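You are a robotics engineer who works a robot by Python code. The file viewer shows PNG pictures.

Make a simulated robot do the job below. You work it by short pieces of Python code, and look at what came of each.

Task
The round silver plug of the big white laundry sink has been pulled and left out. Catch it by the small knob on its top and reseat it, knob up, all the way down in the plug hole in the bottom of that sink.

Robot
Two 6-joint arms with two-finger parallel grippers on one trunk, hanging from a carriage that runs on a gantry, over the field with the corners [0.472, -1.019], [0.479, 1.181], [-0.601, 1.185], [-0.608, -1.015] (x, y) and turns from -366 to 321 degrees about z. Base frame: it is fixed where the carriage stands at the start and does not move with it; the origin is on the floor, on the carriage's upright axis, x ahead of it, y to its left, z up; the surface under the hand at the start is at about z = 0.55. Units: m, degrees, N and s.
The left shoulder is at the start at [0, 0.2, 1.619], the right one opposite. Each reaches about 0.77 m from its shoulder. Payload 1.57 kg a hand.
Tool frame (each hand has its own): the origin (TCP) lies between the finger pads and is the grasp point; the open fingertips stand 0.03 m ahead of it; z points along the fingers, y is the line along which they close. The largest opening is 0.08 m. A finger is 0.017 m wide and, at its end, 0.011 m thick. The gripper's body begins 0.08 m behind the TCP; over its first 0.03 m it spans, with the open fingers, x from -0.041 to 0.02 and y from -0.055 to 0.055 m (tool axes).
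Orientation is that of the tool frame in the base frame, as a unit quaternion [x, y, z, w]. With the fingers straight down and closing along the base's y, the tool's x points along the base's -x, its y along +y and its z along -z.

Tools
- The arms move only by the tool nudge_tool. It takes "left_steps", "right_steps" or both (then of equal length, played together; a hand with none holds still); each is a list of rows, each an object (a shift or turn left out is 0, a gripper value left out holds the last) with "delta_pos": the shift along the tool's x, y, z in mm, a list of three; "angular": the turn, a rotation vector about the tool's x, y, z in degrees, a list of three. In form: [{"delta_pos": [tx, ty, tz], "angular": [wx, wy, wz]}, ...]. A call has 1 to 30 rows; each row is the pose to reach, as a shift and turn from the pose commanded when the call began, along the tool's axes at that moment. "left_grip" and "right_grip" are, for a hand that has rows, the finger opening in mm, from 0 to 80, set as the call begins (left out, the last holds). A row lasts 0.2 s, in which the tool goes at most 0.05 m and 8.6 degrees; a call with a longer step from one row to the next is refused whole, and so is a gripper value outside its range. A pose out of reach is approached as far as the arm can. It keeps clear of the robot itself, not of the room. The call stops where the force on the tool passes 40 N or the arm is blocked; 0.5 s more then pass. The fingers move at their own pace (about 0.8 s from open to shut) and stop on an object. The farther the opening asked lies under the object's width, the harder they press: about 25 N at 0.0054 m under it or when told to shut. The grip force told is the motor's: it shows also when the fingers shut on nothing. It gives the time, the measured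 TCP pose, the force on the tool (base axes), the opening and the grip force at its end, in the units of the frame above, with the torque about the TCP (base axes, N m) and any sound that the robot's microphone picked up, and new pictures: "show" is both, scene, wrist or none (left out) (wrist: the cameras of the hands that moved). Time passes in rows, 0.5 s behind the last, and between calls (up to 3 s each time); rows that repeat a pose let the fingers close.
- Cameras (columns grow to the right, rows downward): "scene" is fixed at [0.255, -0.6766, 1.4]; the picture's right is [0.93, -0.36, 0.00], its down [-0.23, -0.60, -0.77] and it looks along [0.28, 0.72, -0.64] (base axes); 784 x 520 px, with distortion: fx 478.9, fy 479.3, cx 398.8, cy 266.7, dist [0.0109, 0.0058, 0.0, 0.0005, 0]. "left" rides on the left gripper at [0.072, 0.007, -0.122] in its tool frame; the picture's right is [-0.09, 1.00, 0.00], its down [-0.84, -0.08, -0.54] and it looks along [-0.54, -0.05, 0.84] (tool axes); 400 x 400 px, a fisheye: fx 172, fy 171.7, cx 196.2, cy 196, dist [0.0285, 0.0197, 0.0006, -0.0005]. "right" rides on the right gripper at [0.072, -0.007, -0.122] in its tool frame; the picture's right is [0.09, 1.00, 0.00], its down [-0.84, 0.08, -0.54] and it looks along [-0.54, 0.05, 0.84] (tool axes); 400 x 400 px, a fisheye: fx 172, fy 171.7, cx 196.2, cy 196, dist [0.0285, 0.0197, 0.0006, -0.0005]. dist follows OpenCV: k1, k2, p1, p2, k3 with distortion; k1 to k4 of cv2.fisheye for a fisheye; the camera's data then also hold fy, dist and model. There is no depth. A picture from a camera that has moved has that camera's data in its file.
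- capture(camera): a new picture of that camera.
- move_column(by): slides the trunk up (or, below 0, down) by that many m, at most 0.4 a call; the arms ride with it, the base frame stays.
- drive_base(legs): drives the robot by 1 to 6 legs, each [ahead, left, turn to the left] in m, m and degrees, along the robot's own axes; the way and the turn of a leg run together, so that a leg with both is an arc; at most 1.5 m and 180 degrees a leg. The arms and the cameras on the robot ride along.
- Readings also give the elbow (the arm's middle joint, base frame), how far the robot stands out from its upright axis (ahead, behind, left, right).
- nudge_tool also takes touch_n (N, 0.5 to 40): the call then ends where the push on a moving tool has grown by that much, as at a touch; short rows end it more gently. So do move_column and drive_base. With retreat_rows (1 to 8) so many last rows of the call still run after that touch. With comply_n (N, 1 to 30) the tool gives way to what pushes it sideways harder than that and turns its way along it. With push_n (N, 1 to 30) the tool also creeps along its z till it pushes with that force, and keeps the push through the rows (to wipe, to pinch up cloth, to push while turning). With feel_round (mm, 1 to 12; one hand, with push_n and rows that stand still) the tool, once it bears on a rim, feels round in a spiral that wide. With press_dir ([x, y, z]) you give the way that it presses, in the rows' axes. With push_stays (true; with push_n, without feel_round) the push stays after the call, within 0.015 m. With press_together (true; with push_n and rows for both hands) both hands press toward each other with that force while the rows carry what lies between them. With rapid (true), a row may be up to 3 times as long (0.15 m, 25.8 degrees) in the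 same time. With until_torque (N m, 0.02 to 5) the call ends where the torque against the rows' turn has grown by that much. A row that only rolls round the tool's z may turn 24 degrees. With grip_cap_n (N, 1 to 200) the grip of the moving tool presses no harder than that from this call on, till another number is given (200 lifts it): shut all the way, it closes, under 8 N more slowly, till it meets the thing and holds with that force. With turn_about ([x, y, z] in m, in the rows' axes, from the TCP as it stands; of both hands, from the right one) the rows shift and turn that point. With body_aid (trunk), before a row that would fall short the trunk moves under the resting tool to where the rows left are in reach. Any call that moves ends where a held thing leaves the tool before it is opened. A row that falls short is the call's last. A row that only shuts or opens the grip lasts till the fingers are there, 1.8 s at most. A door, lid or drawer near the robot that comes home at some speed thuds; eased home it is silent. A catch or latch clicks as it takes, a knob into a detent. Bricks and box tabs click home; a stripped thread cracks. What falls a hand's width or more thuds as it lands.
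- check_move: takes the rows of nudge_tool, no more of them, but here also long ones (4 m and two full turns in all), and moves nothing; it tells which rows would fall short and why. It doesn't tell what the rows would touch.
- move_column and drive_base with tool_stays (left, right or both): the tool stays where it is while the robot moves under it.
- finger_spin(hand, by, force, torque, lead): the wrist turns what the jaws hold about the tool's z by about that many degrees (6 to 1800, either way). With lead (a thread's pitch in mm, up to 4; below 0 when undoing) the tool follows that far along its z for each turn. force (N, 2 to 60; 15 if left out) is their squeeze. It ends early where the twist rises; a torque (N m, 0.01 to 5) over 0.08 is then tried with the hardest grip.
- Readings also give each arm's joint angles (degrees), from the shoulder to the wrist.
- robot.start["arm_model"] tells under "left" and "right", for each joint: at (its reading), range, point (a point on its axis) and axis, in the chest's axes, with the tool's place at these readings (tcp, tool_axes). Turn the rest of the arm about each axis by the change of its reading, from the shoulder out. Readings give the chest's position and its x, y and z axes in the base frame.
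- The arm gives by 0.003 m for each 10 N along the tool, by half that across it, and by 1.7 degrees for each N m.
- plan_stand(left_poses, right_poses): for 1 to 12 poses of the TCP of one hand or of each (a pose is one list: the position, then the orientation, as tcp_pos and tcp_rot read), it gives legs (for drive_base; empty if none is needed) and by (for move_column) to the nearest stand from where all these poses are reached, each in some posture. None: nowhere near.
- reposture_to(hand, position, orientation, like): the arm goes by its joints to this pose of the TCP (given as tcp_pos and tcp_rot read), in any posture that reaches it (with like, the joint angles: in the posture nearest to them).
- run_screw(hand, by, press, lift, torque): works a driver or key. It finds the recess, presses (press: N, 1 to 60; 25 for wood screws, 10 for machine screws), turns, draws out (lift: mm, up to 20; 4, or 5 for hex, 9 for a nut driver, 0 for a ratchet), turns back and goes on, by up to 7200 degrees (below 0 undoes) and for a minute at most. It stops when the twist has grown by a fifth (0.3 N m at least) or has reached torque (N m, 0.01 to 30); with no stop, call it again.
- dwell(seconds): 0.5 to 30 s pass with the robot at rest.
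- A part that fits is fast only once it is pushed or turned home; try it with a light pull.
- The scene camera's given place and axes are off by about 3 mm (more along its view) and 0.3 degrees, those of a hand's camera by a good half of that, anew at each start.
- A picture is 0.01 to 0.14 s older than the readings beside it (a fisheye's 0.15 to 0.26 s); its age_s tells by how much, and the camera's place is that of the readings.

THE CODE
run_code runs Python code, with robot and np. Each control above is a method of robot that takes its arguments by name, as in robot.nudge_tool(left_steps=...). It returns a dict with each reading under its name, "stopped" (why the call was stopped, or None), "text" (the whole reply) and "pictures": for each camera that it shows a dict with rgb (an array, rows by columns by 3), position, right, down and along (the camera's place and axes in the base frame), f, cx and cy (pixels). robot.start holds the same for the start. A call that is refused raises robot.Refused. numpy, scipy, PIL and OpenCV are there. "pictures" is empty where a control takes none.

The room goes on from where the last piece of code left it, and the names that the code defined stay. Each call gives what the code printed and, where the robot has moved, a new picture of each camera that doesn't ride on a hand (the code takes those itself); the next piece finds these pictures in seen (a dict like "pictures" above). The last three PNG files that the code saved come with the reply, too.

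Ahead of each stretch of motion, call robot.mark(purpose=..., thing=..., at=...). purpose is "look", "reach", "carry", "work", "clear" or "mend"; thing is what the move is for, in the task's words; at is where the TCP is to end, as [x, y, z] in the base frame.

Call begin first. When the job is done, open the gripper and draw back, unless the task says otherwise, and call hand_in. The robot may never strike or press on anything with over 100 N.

Request:
begin()

```text
The code runs in /workdir/runs/start0.
time: 0.0
left_tcp_pos: [0.2307, 0.1993, 1.0001]
left_tcp_rot: [0.0, 0.969, 0.0, 0.248]
left_force: [-0.3, 0.3, 0.4]
left_ft_torque: [-0.03, 0.01, -0.04]
left_gripper_width: 0.0799
left_gripper_force: 0.0
left_joint angles: [0.0, -21.3, 0.0, 86.9, 0.1, -36.9, 0.0]
left_elbow: [-0.0805, 0.2011, 1.324]
right_tcp_pos: [0.3717, -0.1974, 1.0008]
right_tcp_rot: [0.0, 1.0, 0.0, -0.001]
right_force: [0.5, 0.1, 0.3]
right_ft_torque: [-0.01, -0.02, 0.01]
right_gripper_width: 0.08
right_gripper_force: 0.1
right_joint angles: [-0.3, 34.1, 0.0, 20.9, 0.0, -55.0, 0.3]
right_elbow: [0.2005, -0.1987, 1.3898]
trunk travel left (down, up): [-0.619, 0.017]
robot x, y, heading: [0.0006, -0.0032, -0.1]
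stands out: [0.412, 0.138, 0.263, 0.263]
chest position: [-0.0002, 0.0001, 1.6193]
chest axes: [[1.0, 0.0, 0.0], [0.0, 1.0, 0.0], [0.0, 0.0, 1.0]]
at 0 s; pictures: scene
```

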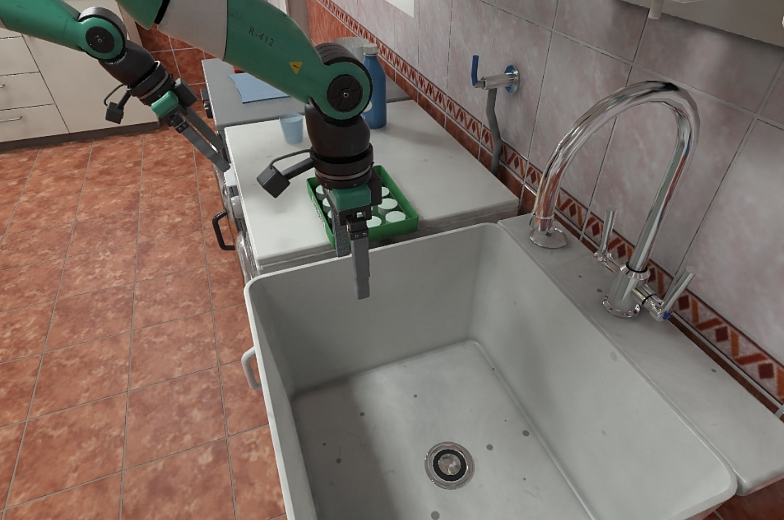

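```python
from PIL import Image
import json
print(robot.start.keys())
print(robot.start['text'])
print(json.dumps(robot.start['arm_model'],default=lambda o:o.tolist()))
P={}
for c in ['scene','left','right']:
    r=robot.capture(camera=c)
    p=r['pictures'][c]; P[c]=p
    print(c,{k:v for k,v in p.items() if k!='rgb'})
    im=Image.fromarray(p['rgb']); 
    if c=='scene': im.crop((480,170,640,290)).resize((1280,960),Image.BICUBIC).save('s.png')
    else: im.resize((1000,1000),Image.BICUBIC).save(c+'.png')
```

```text
dict_keys(['stopped', 'text', 'time', 'left_tcp_pos', 'left_tcp_rot', 'left_force', 'left_ft_torque', 'left_gripper_width', 'left_gripper_force', 'left_joint angles', 'left_elbow', 'right_tcp_pos', 'right_tcp_rot', 'right_force', 'right_ft_torque', 'right_gripper_width', 'right_gripper_force', 'right_joint angles', 'right_elbow', 'trunk travel left (down, up)', 'robot x, y, heading', 'stands out', 'chest position', 'chest axes', 'pictures', 'arm_model'])
time: 0.0
left_tcp_pos: [0.2307, 0.1993, 1.0001]
left_tcp_rot: [0.0, 0.969, 0.0, 0.248]
left_force: [-0.3, 0.3, 0.4]
left_ft_torque: [-0.03, 0.01, -0.04]
left_gripper_width: 0.0799
left_gripper_force: 0.0
left_joint angles: [0.0, -21.3, 0.0, 86.9, 0.1, -36.9, 0.0]
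left_elbow: [-0.0805, 0.2011, 1.324]
right_tcp_pos: [0.3717, -0.1974, 1.0008]
right_tcp_rot: [0.0, 1.0, 0.0, -0.001]
right_force: [0.5, 0.1, 0.3]
right_ft_torque: [-0.01, -0.02, 0.01]
right_gripper_width: 0.08
right_gripper_force: 0.1
right_joint angles: [-0.3, 34.1, 0.0, 20.9, 0.0, -55.0, 0.3]
right_elbow: [0.2005, -0.1987, 1.3898]
trunk travel left (down, up): [-0.619, 0.017]
robot x, y, heading: [0.0006, -0.0032, -0.1]
stands out: [0.412, 0.138, 0.263, 0.263]
chest position: [-0.0002, 0.0001, 1.6193]
chest axes: [[1.0, 0.0, 0.0], [0.0, 1.0, 0.0], [0.0, 0.0, 1.0]]
{"left": {"at": [-0.02, -21.33, 0.0, 86.94, 0.07, -36.9, -0.05], "range": [[-107.0, 107.0], [-66.0, 124.0], [0.0, 0.0], [2.0, 147.0], [-164.0, 164.0], [-55.0, 115.0], [-172.0, 172.0]], "point": [[0.0, 0.1996, 0.0952], [0.0, 0.1996, 0.0], [-0.0331, 0.1996, -0.0846], [-0.0791, 0.1996, -0.2943], [-0.0243, 0.1996, -0.3558], [0.1212, 0.1995, -0.4218], [0.1549, 0.1995, -0.4832]], "axis": [[0.0, 0.0, 1.0], [-0.0004, -1.0, 0.0], [0.0, 0.0, 0.0], [-0.0004, -1.0, 0.0], [-0.9107, 0.0004, 0.413], [0.0001, -1.0, 0.0012], [-0.4803, 0.001, 0.8771]], "slides": [false, false, false, false, false, false, false], "tcp": [0.2293, 0.1993, -0.6192], "tool_axes": [[-0.8771, 0.0002, -0.4803], [0.0006, 1.0, -0.0008], [0.4803, -0.001, -0.8771]]}, "right": {"at": [-0.3, 34.12, 0.0, 20.89, 0.0, -55.0, 0.3], "range": [[-107.0, 107.0], [-66.0, 124.0], [0.0, 0.0], [2.0, 147.0], [-164.0, 164.0], [-55.0, 115.0], [-172.0, 172.0]], "point": [[0.0, -0.1996, 0.0952], [0.0, -0.1996, 0.0], [0.051, -0.1993, -0.0752], [0.1976, -0.1985, -0.232], [0.24, -0.1983, -0.3025], [0.371, -0.1976, -0.3942], [0.371, -0.1976, -0.4642]], "axis": [[0.0, 0.0, -1.0], [0.0052, -1.0, 0.0], [0.0, 0.0, 0.0], [0.0052, -1.0, 0.0], [0.8192, 0.0043, -0.5734], [0.0053, -1.0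, 0.0], [0.0001, 0.0, -1.0]], "slides": [false, false, false, false, false, false, false], "tcp": [0.371, -0.1976, -0.6192], "tool_axes": [[-1.0, 0.0, -0.0001], [0.0, 1.0, 0.0], [0.0001, 0.0, -1.0]]}}
scene {'position': array([ 0.255 , -0.6766,  1.4   ]), 'right': array([ 0.9319, -0.3628,  0.    ]), 'down': array([-0.2326, -0.5974, -0.7674]), 'along': array([ 0.2784,  0.7152, -0.6411]), 'f': 478.9, 'cx': 398.8, 'cy': 266.7, 'fy': 479.3, 'dist': array([0.0109, 0.0058, 0.    , 0.0005, 0.    ]), 'model': 'radial', 'age_s': 0.024}
left {'position': array([0.108 , 0.2063, 1.0743]), 'right': array([0.0822, 0.9956, 0.0442]), 'down': array([ 0.4743, -0.0781,  0.8769]), 'along': array([ 0.8766, -0.0511, -0.4786]), 'f': 172.0, 'cx': 196.2, 'cy': 196.0, 'fy': 171.7, 'dist': array([ 0.0285,  0.0197,  0.0006, -0.0005]), 'model': 'fisheye', 'age_s': 0.166}
right {'position': array([ 0.2979, -0.2032,  1.1215]), 'right': array([-9.170e-02,  9.958e-01,  1.000e-04]), 'down': array([0.8361, 0.077 , 0.5431]), 'along': array([ 0.5408,  0.0499, -0.8396]), 'f': 172.0, 'cx': 196.2, 'cy': 196.0, 'fy': 171.7, 'dist': array([ 0.0285,  0.0197,  0.0006, -0.0005]), 'model': 'fisheye', 'age_s': 0.23}
at 0 s; pictures: s.png, left.png, right.png
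```

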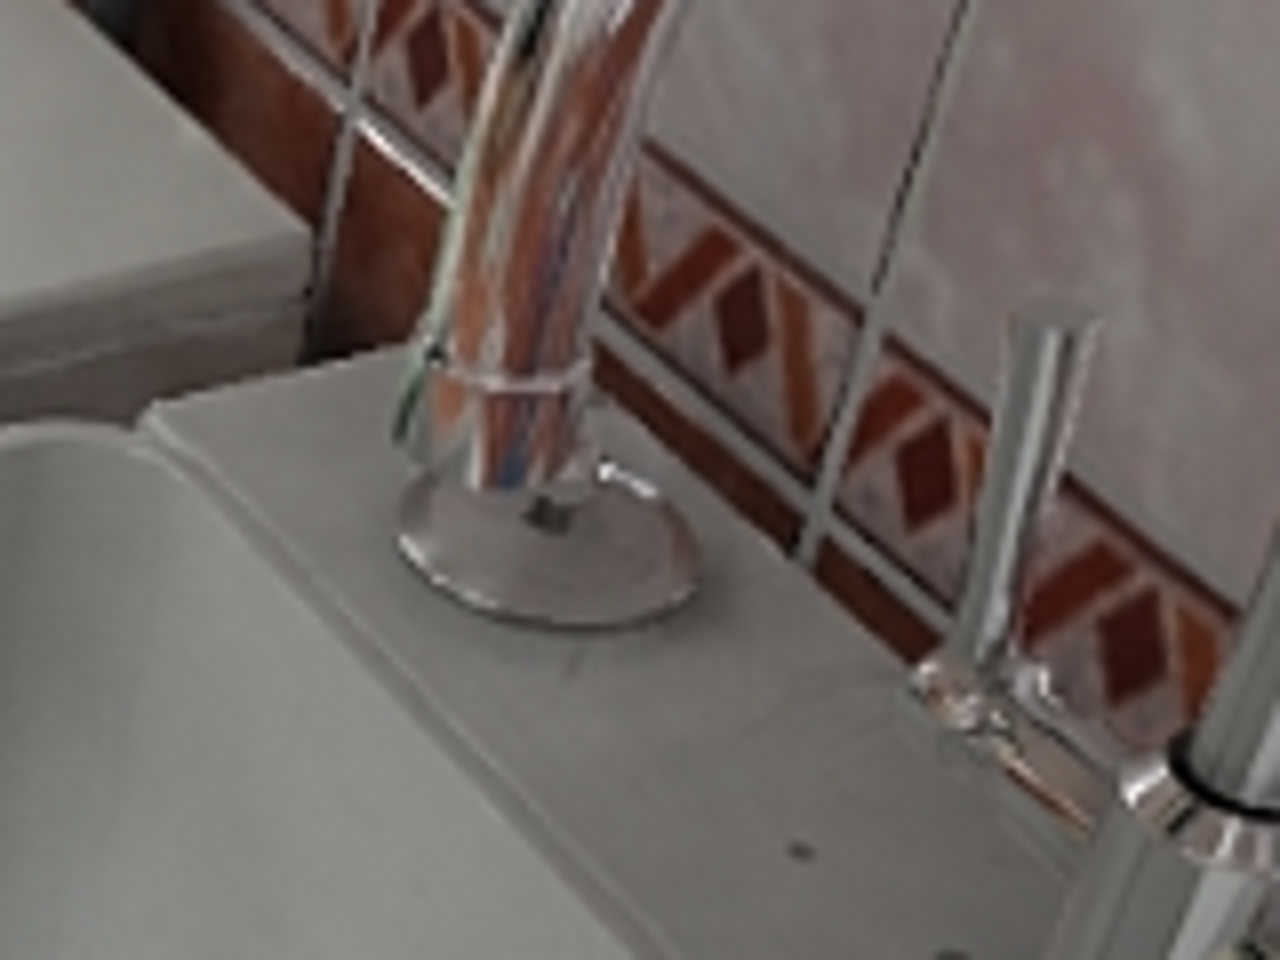

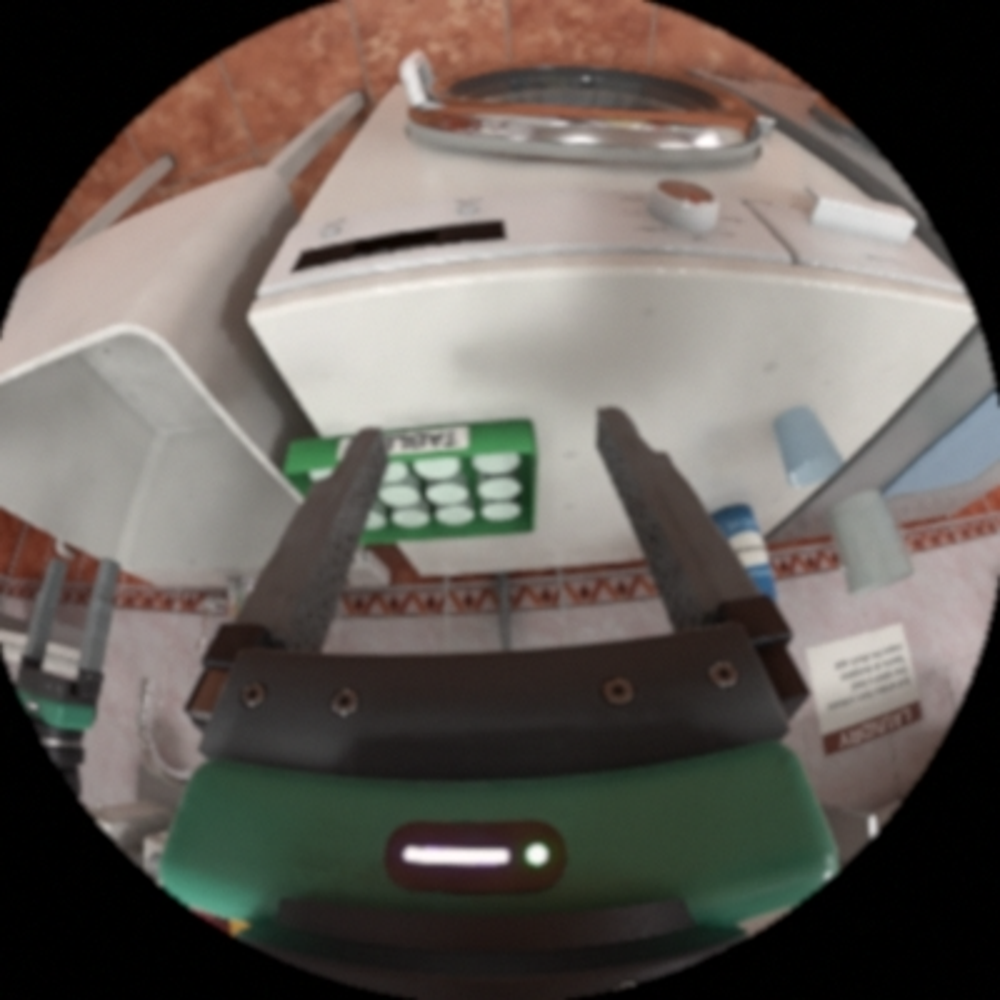

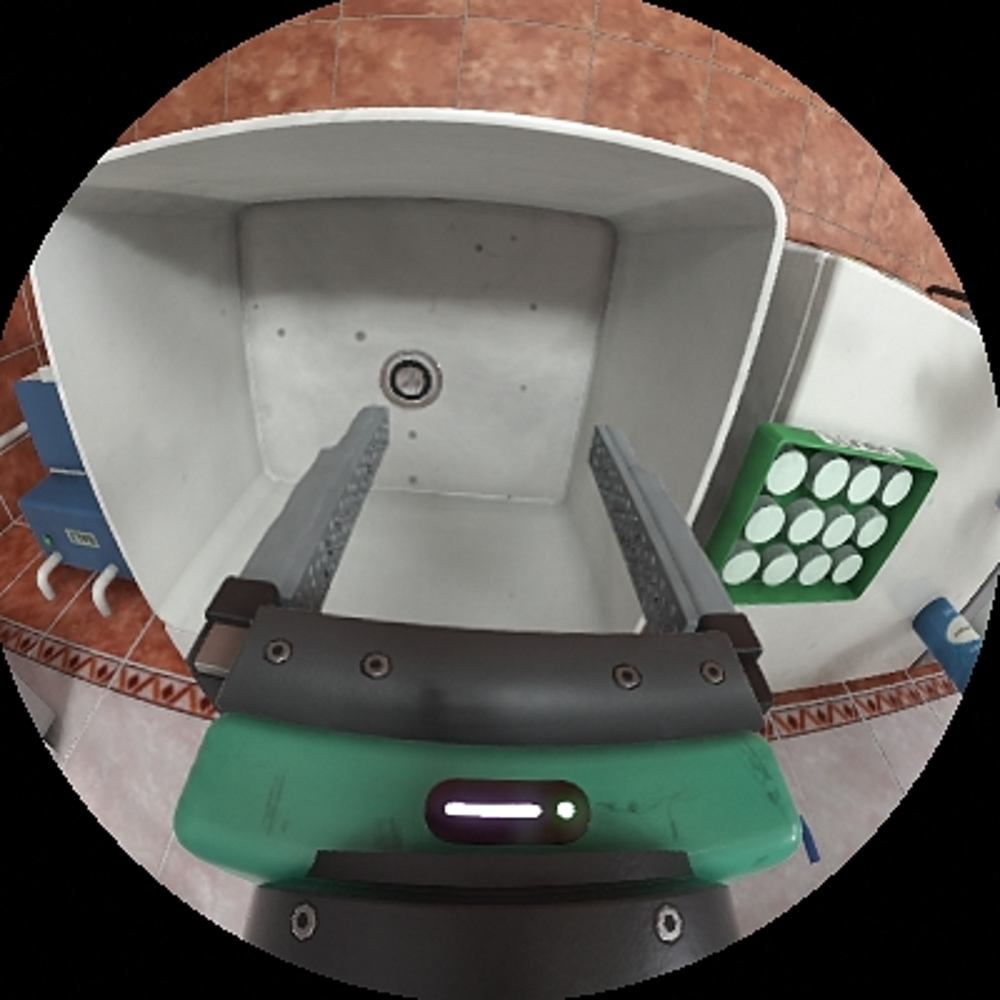

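```python
import cv2
from scipy.spatial.transform import Rotation as R, Slerp
def Rm(p): return np.array([p['right'],p['down'],p['along']]).T
def K(p): return np.array([[p['f'],0,p['cx']],[0,p['fy'],p['cy']],[0,0,1.]])
def ray(p,u,v):
    if p['model']=='fisheye':
        x=(u-p['cx'])/p['f']; y=(v-p['cy'])/p['fy']; td=np.hypot(x,y); k=p['dist']; t=td
        for i in range(30):
            t-= (t*(1+k[0]*t**2+k[1]*t**4+k[2]*t**6+k[3]*t**8)-td)/(1+3*k[0]*t**2+5*k[1]*t**4+7*k[2]*t**6+9*k[3]*t**8)
        d=np.array([x/td*np.sin(t),y/td*np.sin(t),np.cos(t)])
    else:
        q=cv2.undistortPoints(np.array([[[u,v]]],float),K(p),np.array(p['dist']))[0,0]
        d=np.array([q[0],q[1],1.])
    d=Rm(p)@d
    return np.array(p['position']),d/np.linalg.norm(d)
def proj(p,X):
    X=np.atleast_2d(X); c=(X-p['position'])@Rm(p)
    if p['model']=='fisheye':
        r=np.hypot(c[:,0],c[:,1]); t=np.arctan2(r,c[:,2]); k=p['dist']
        td=t*(1+k[0]*t**2+k[1]*t**4+k[2]*t**6+k[3]*t**8)
        return np.c_[p['cx']+p['f']*td*c[:,0]/r,p['cy']+p['fy']*td*c[:,1]/r]
    return cv2.projectPoints(c,np.zeros(3),np.zeros(3),K(p),np.array(p['dist']))[0][:,0]
def onz(p,u,v,z):
    o,d=ray(p,u,v); return o+d*(z-o[2])/d[2]
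def tri(*obs):
    A=np.zeros((3,3));b=np.zeros(3);rs=[ray(*o) for o in obs]
    for o,d in rs:
        M=np.eye(3)-np.outer(d,d);A+=M;b+=M@o
    X=np.linalg.solve(A,b)
    return X,[float(np.linalg.norm(np.cross(X-o,d))) for o,d in rs]
def crop(p,box,name,s=8):
    Image.fromarray(p['rgb']).crop(box).resize(((box[2]-box[0])*s,(box[3]-box[1])*s),Image.BICUBIC).save(name)
def avg(c,n=8):
    ps=[robot.capture(camera=c)['pictures'][c] for i in range(n)]
    p=dict(ps[-1]); p['rgb']=np.mean([q['rgb'] for q in ps],0).round().astype(np.uint8); return p
np.set_printoptions(precision=4,suppress=True)
S=P['scene'];Rr=P['right'];L=P['left']
f=lambda u,v:((u+.5)/2.5-.5,(v+.5)/2.5-.5)
print('drain',tri((S,449,465),(Rr,*f(410,378))))
print('rim front-left',tri((S,247,284),(Rr,*f(773,187)),(L,*f(135,327))))
print('spot',tri((S,362,413),(Rr,*f(533,307))))
for z in [.85,.88,.9,.92]: print(z,onz(S,548.5,237,z),onz(S,620,308,z),onz(S,499,221,z))
crop(S,(410,430,490,500),'a.png',12)
crop(Rr,(140,130,190,175),'b.png',20)
crop(L,(110,200,190,260),'c.png',12)
```

```text
drain (array([ 0.4951, -0.298 ,  0.555 ]), [0.006416337149642261, 0.0064163371496422815])
rim front-left (array([ 0.2305, -0.0352,  0.8641]), [0.006095836587626388, 0.002881774233327147, 0.004128944444355215])
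spot (array([ 0.3796, -0.1433,  0.5676]), [0.004599296519125086, 0.0045992965191250625])
0.85 [ 0.7957 -0.0846  0.85  ] [ 0.7897 -0.2901  0.85  ] [ 0.7347 -0.0024  0.85  ]
0.88 [ 0.7662 -0.1169  0.88  ] [ 0.7606 -0.3112  0.88  ] [ 0.7085 -0.0392  0.88  ]
0.9 [ 0.7466 -0.1384  0.9   ] [ 0.7411 -0.3252  0.9   ] [ 0.6911 -0.0637  0.9   ]
0.92 [ 0.7269 -0.16    0.92  ] [ 0.7217 -0.3393  0.92  ] [ 0.6736 -0.0882  0.92  ]
at 0 s; pictures: a.png, b.png, c.png
```

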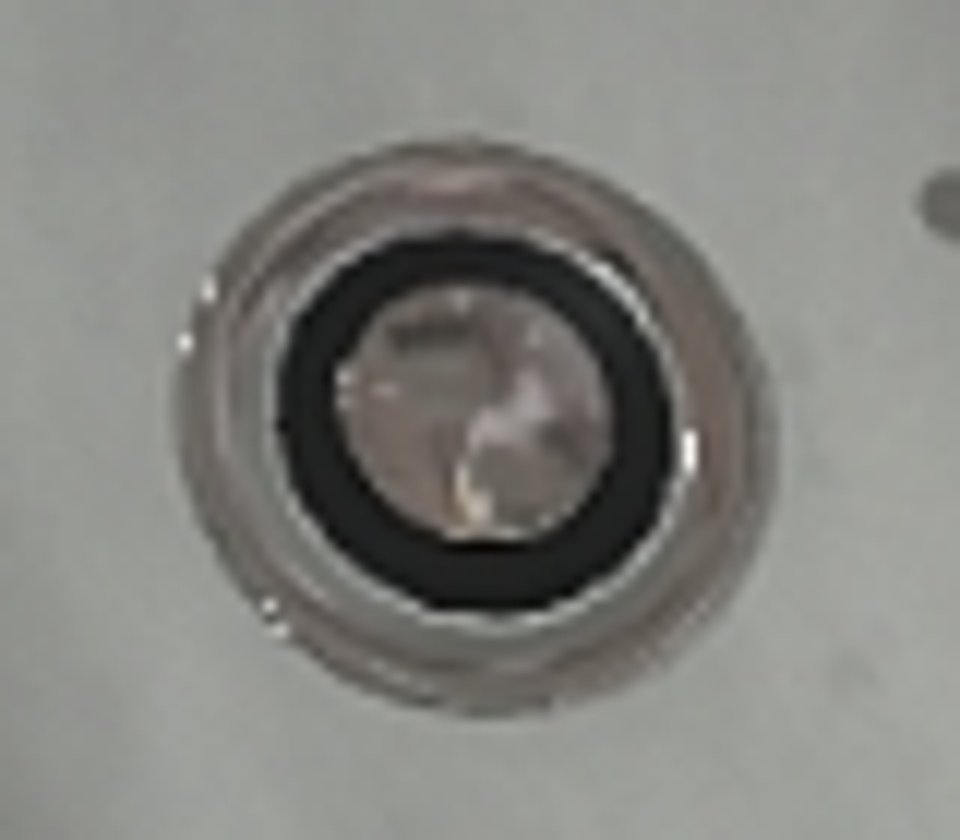

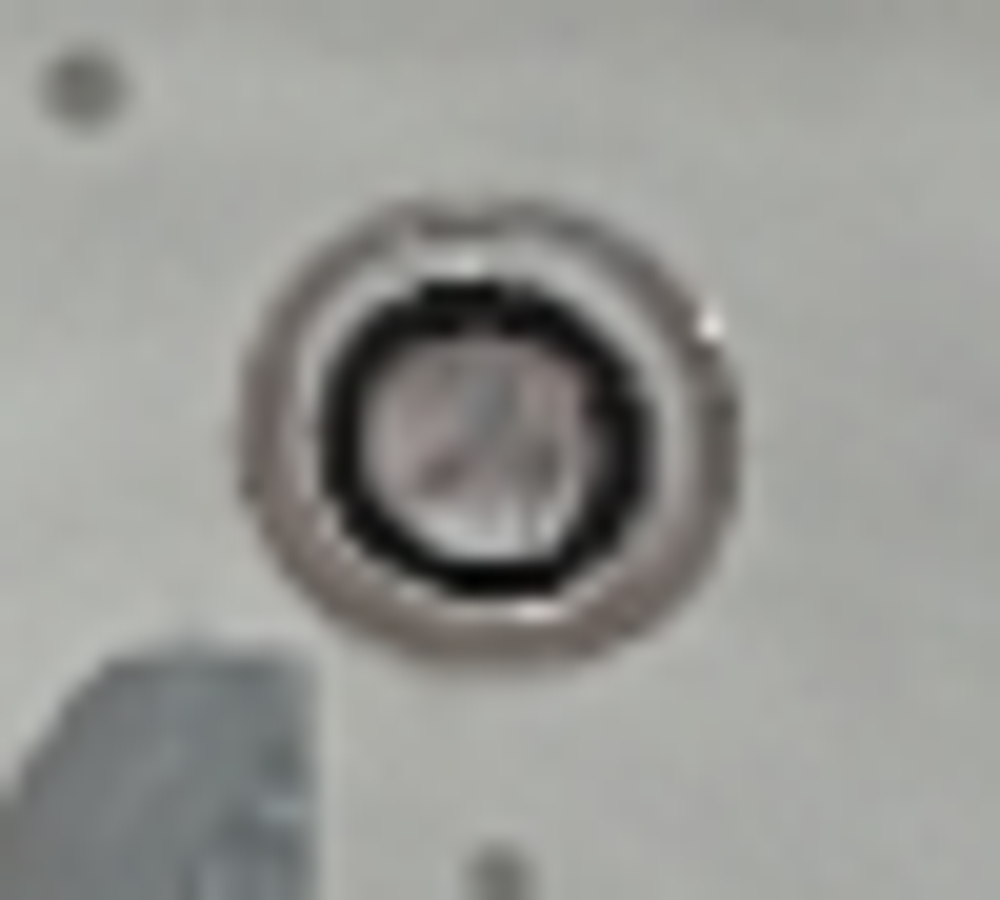

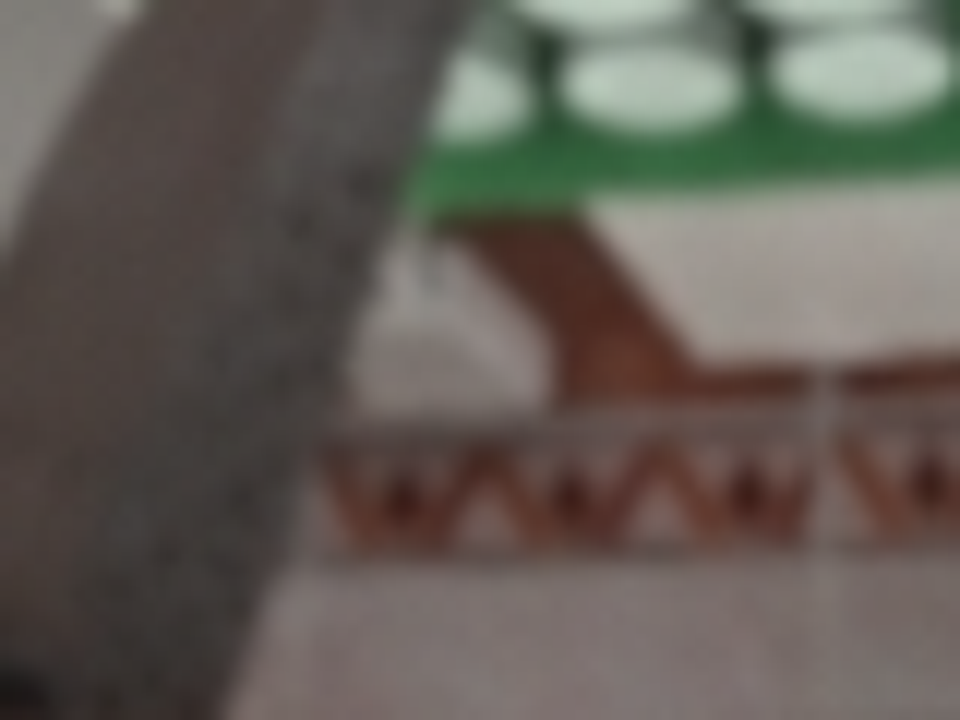

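```python
S=avg('scene');L=avg('left');Rr=avg('right');S0=S;L0=L;R0=Rr
crop(S,(0,0,784,520),'a.png',2)
crop(L,(20,210,140,330),'b.png',9)
crop(S,(515,200,585,260),'c.png',14)
```

```text
at 0 s; pictures: a.png, b.png, c.png
```

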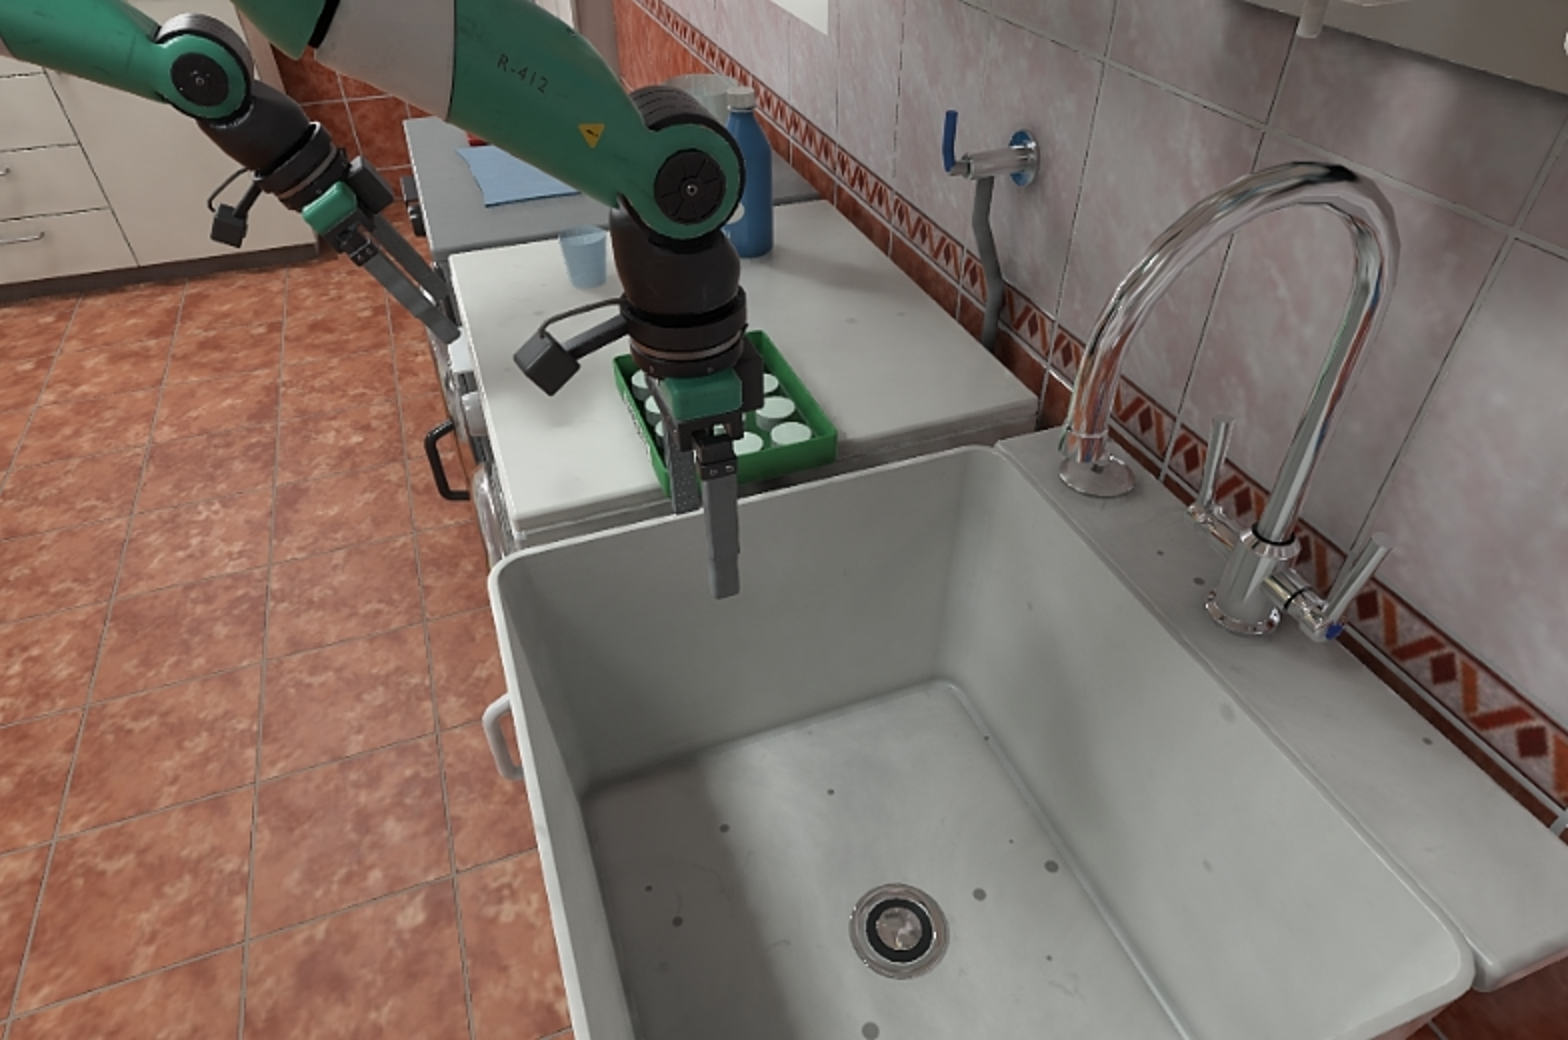

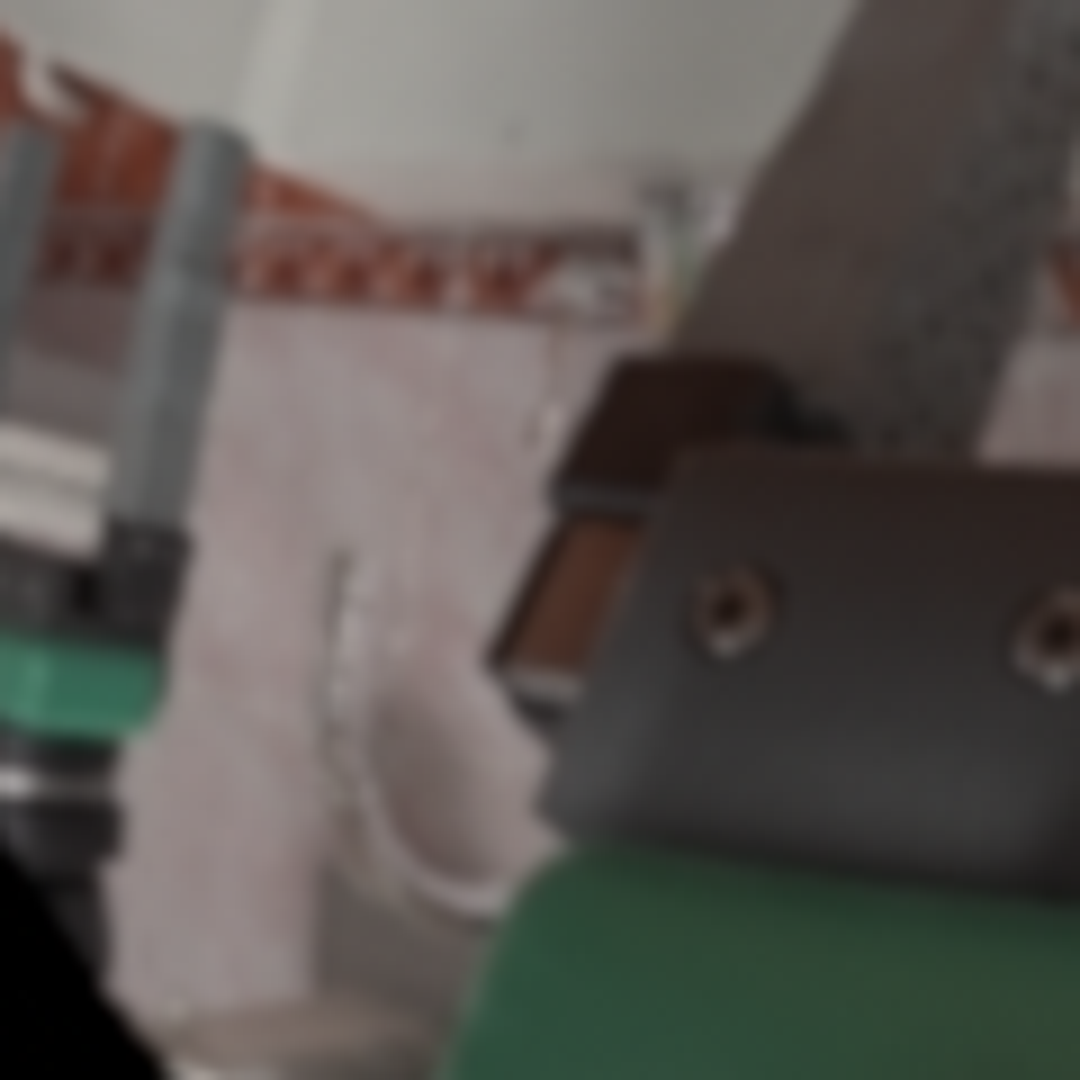

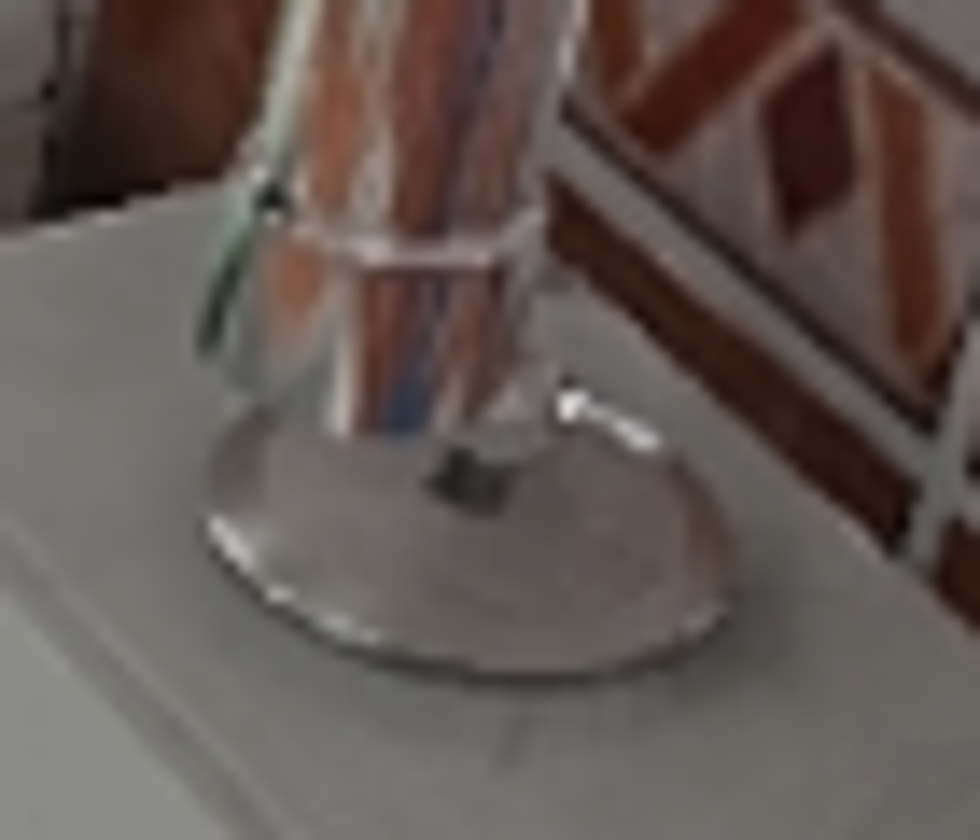

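```python
g=lambda u,v:((u+.5)/2-.5,(v+.5)/2-.5)
gl=lambda u,v:(20+(u+.5)/9-.5,210+(v+.5)/9-.5)
def onax(p,u,v,ax,val):
    o,d=ray(p,u,v); return o+d*(val-o[ax])/d[ax]
print('spout tip',tri((S,541,226),(L,*gl(350,550))))
print('tap base',tri((S,*g(1242,610)),(L,*gl(675,195))))
print('cup base',tri((S,*g(588,278)),(L,*f(795,418))))
print('bottle base',tri((S,*g(748,245)),(L,*f(735,512))))
print('washer corner',tri((S,*g(515,520)),(L,*f(250,317)),(Rr,*f(838,256))))
print('washer back corner',tri((S,*g(1037,398)),(L,*f(420,575))))
for n,(a,b) in {'sp1':((980,893),(412,434)),'sp2':((1051,866),(413,479)),'sp3':((870,1030),(360,335)),'sp4':((830,792),(523,387)),'sp5':((678,921),(479,247))}.items():
    print(n,tri((S,*g(*a)),(Rr,*f(*b))))
for uv in [(1085,450),(1130,300),(1220,210),(1320,180),(1375,230),(1350,340),(1275,535)]: print(uv,onax(S,*g(*uv),1,-0.30))
for uv in [(1222,422),(1380,540),(1200,513)]: print('lever',uv,onax(S,*g(*uv),0,0.775))
for uv in [(997,443),(1160,480),(1568,850),(1480,975),(497,570),(580,1030)]: print('ledge',uv,onz(S,*g(*uv),0.865))
for uv in [(1025,158),(1240,5),(1568,90),(1308,35)]: print('wall',uv,onax(S,*g(*uv),0,0.85),onax(S,*g(*uv),0,0.75))
crop(L,(20,290,140,400),'b.png',9)
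crop(S,(584,0,784,100),'a.png',6)
```

```text
spout tip (array([ 0.5798, -0.304 ,  1.0695]), [0.003880601334405137, 0.003880601334405002])
tap base (array([ 0.7656, -0.3062,  0.8686]), [0.00945291536985303, 0.009452915369853052])
cup base (array([0.4216, 0.5023, 0.8536]), [0.006696803416501639, 0.006696803416501448])
bottle base (array([0.651 , 0.5323, 0.8511]), [0.00603018491315057, 0.006030184913150565])
washer corner (array([0.2565, 0.0426, 0.8495]), [0.005951447029714355, 0.002240919882015567, 0.004198803987545556])
washer back corner (array([0.8025, 0.0388, 0.8556]), [0.006594748160521016, 0.0065947481605208745])
sp1 (array([ 0.5822, -0.2938,  0.5556]), [0.007185361659538628, 0.007185361659538561])
sp2 (array([ 0.6624, -0.2927,  0.5516]), [0.006989038741206681, 0.006989038741206562])
sp3 (array([ 0.4351, -0.368 ,  0.5566]), [0.005254814692889001, 0.005254814692889007])
sp4 (array([ 0.493 , -0.1415,  0.5612]), [0.006074146520823989, 0.0060741465208240695])
sp5 (array([ 0.3105, -0.2179,  0.5621]), [0.004410087832862941, 0.004410087832862935])
(1085, 450) [ 0.585  -0.3     1.0719]
(1130, 300) [ 0.5916 -0.3     1.1673]
(1220, 210) [ 0.6356 -0.3     1.2095]
(1320, 180) [ 0.698  -0.3     1.2165]
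(1375, 230) [ 0.7537 -0.3     1.1808]
(1350, 340) [ 0.7706 -0.3     1.1079]
(1275, 535) [ 0.7766 -0.3     0.9477]
lever (1222, 422) [ 0.775  -0.2233  0.9996]
lever (1380, 540) [ 0.775  -0.3718  1.0001]
lever (1200, 513) [ 0.775  -0.2315  0.9179]
ledge (997, 443) [ 0.7198 -0.021   0.865 ]
ledge (1160, 480) [ 0.83   -0.1292  0.865 ]
ledge (1568, 850) [ 0.8208 -0.537   0.865 ]
ledge (1480, 975) [ 0.7025 -0.575   0.865 ]
ledge (497, 570) [ 0.2365 -0.0324  0.865 ]
ledge (580, 1030) [ 0.2276 -0.424   0.865 ]
wall (1025, 158) [0.85   0.1947 1.0558] [0.75   0.0483 1.1136]
wall (1240, 5) [ 0.85   -0.0501  1.2421] [ 0.75   -0.1554  1.2686]
wall (1568, 90) [ 0.85   -0.3054  1.246 ] [ 0.75   -0.3678  1.2719]
wall (1308, 35) [ 0.85   -0.1205  1.2363] [ 0.75   -0.214   1.2638]
at 0 s; pictures: b.png, a.png
```

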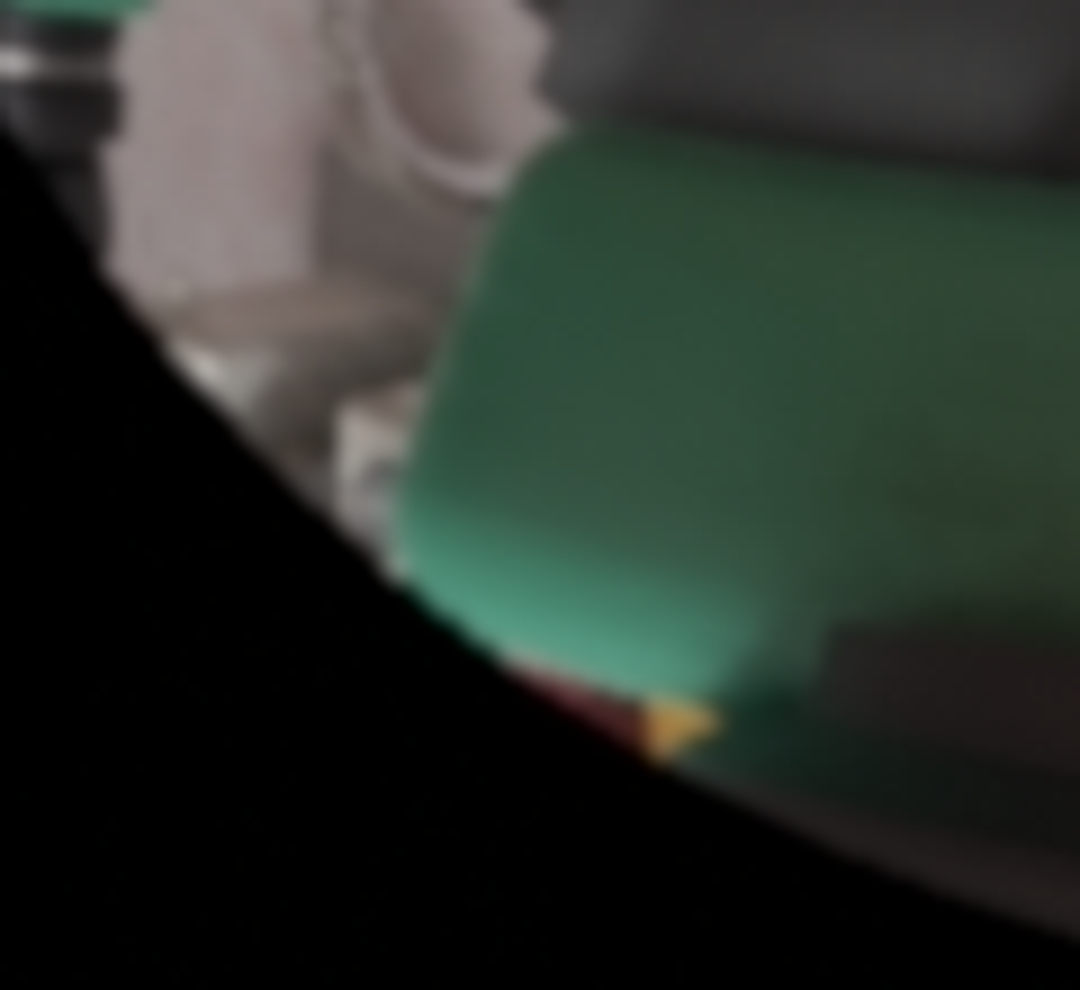

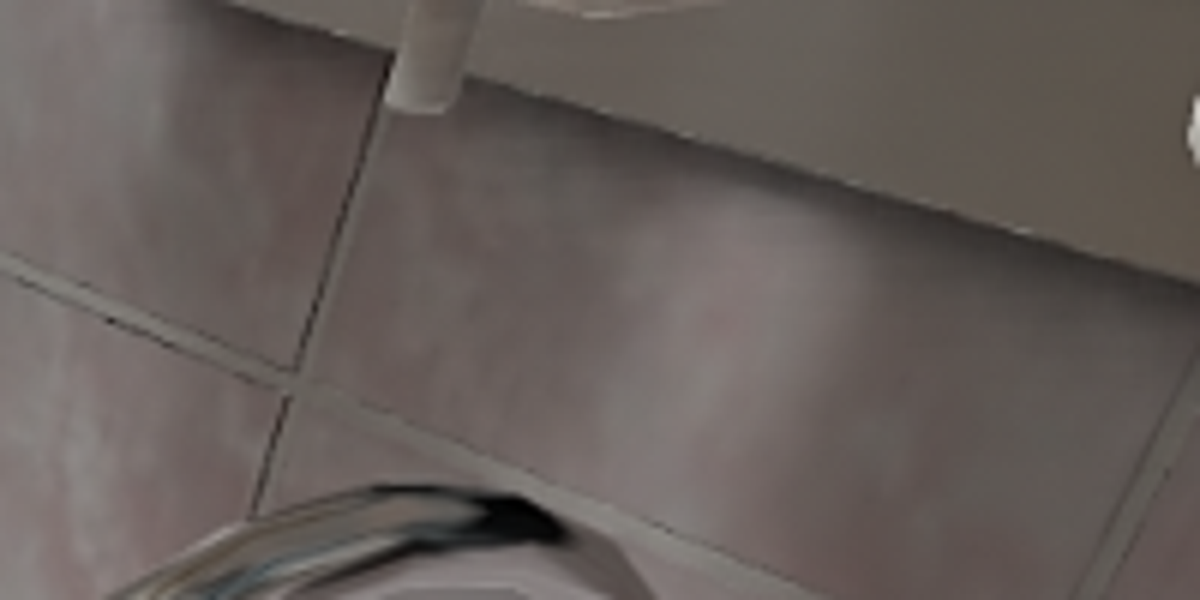

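```python
def rect(p,look,fov=80,n=900,up=(0,0,1)):
    a=np.array(look,float)-p['position'];a/=np.linalg.norm(a)
    r=np.cross(a,up);r/=np.linalg.norm(r);d=np.cross(a,r)
    ff=n/2/np.tan(np.radians(fov/2))
    uu,vv=np.meshgrid(np.arange(n),np.arange(n))
    D=a+((uu.ravel()-n/2)/ff)[:,None]*r+((vv.ravel()-n/2)/ff)[:,None]*d
    m=proj(p,p['position']+D).reshape(n,n,2).astype(np.float32)
    im=cv2.remap(p['rgb'],m[...,0],m[...,1],cv2.INTER_CUBIC)
    return dict(rgb=im,position=p['position'],right=r,down=d,along=a,f=ff,fy=ff,cx=n/2,cy=n/2,dist=np.zeros(5),model='radial')
def save(p,n): Image.fromarray(p['rgb']).save(n)
V=rect(L,(0.85,-0.2,1.2),90); save(V,'a.png')
V2=rect(Rr,(0.85,-0.2,1.0),120); save(V2,'b.png')
V3=rect(L,(0.85,0.6,1.2),100); save(V3,'c.png')
```

```text
at 0 s; pictures: a.png, b.png, c.png
```

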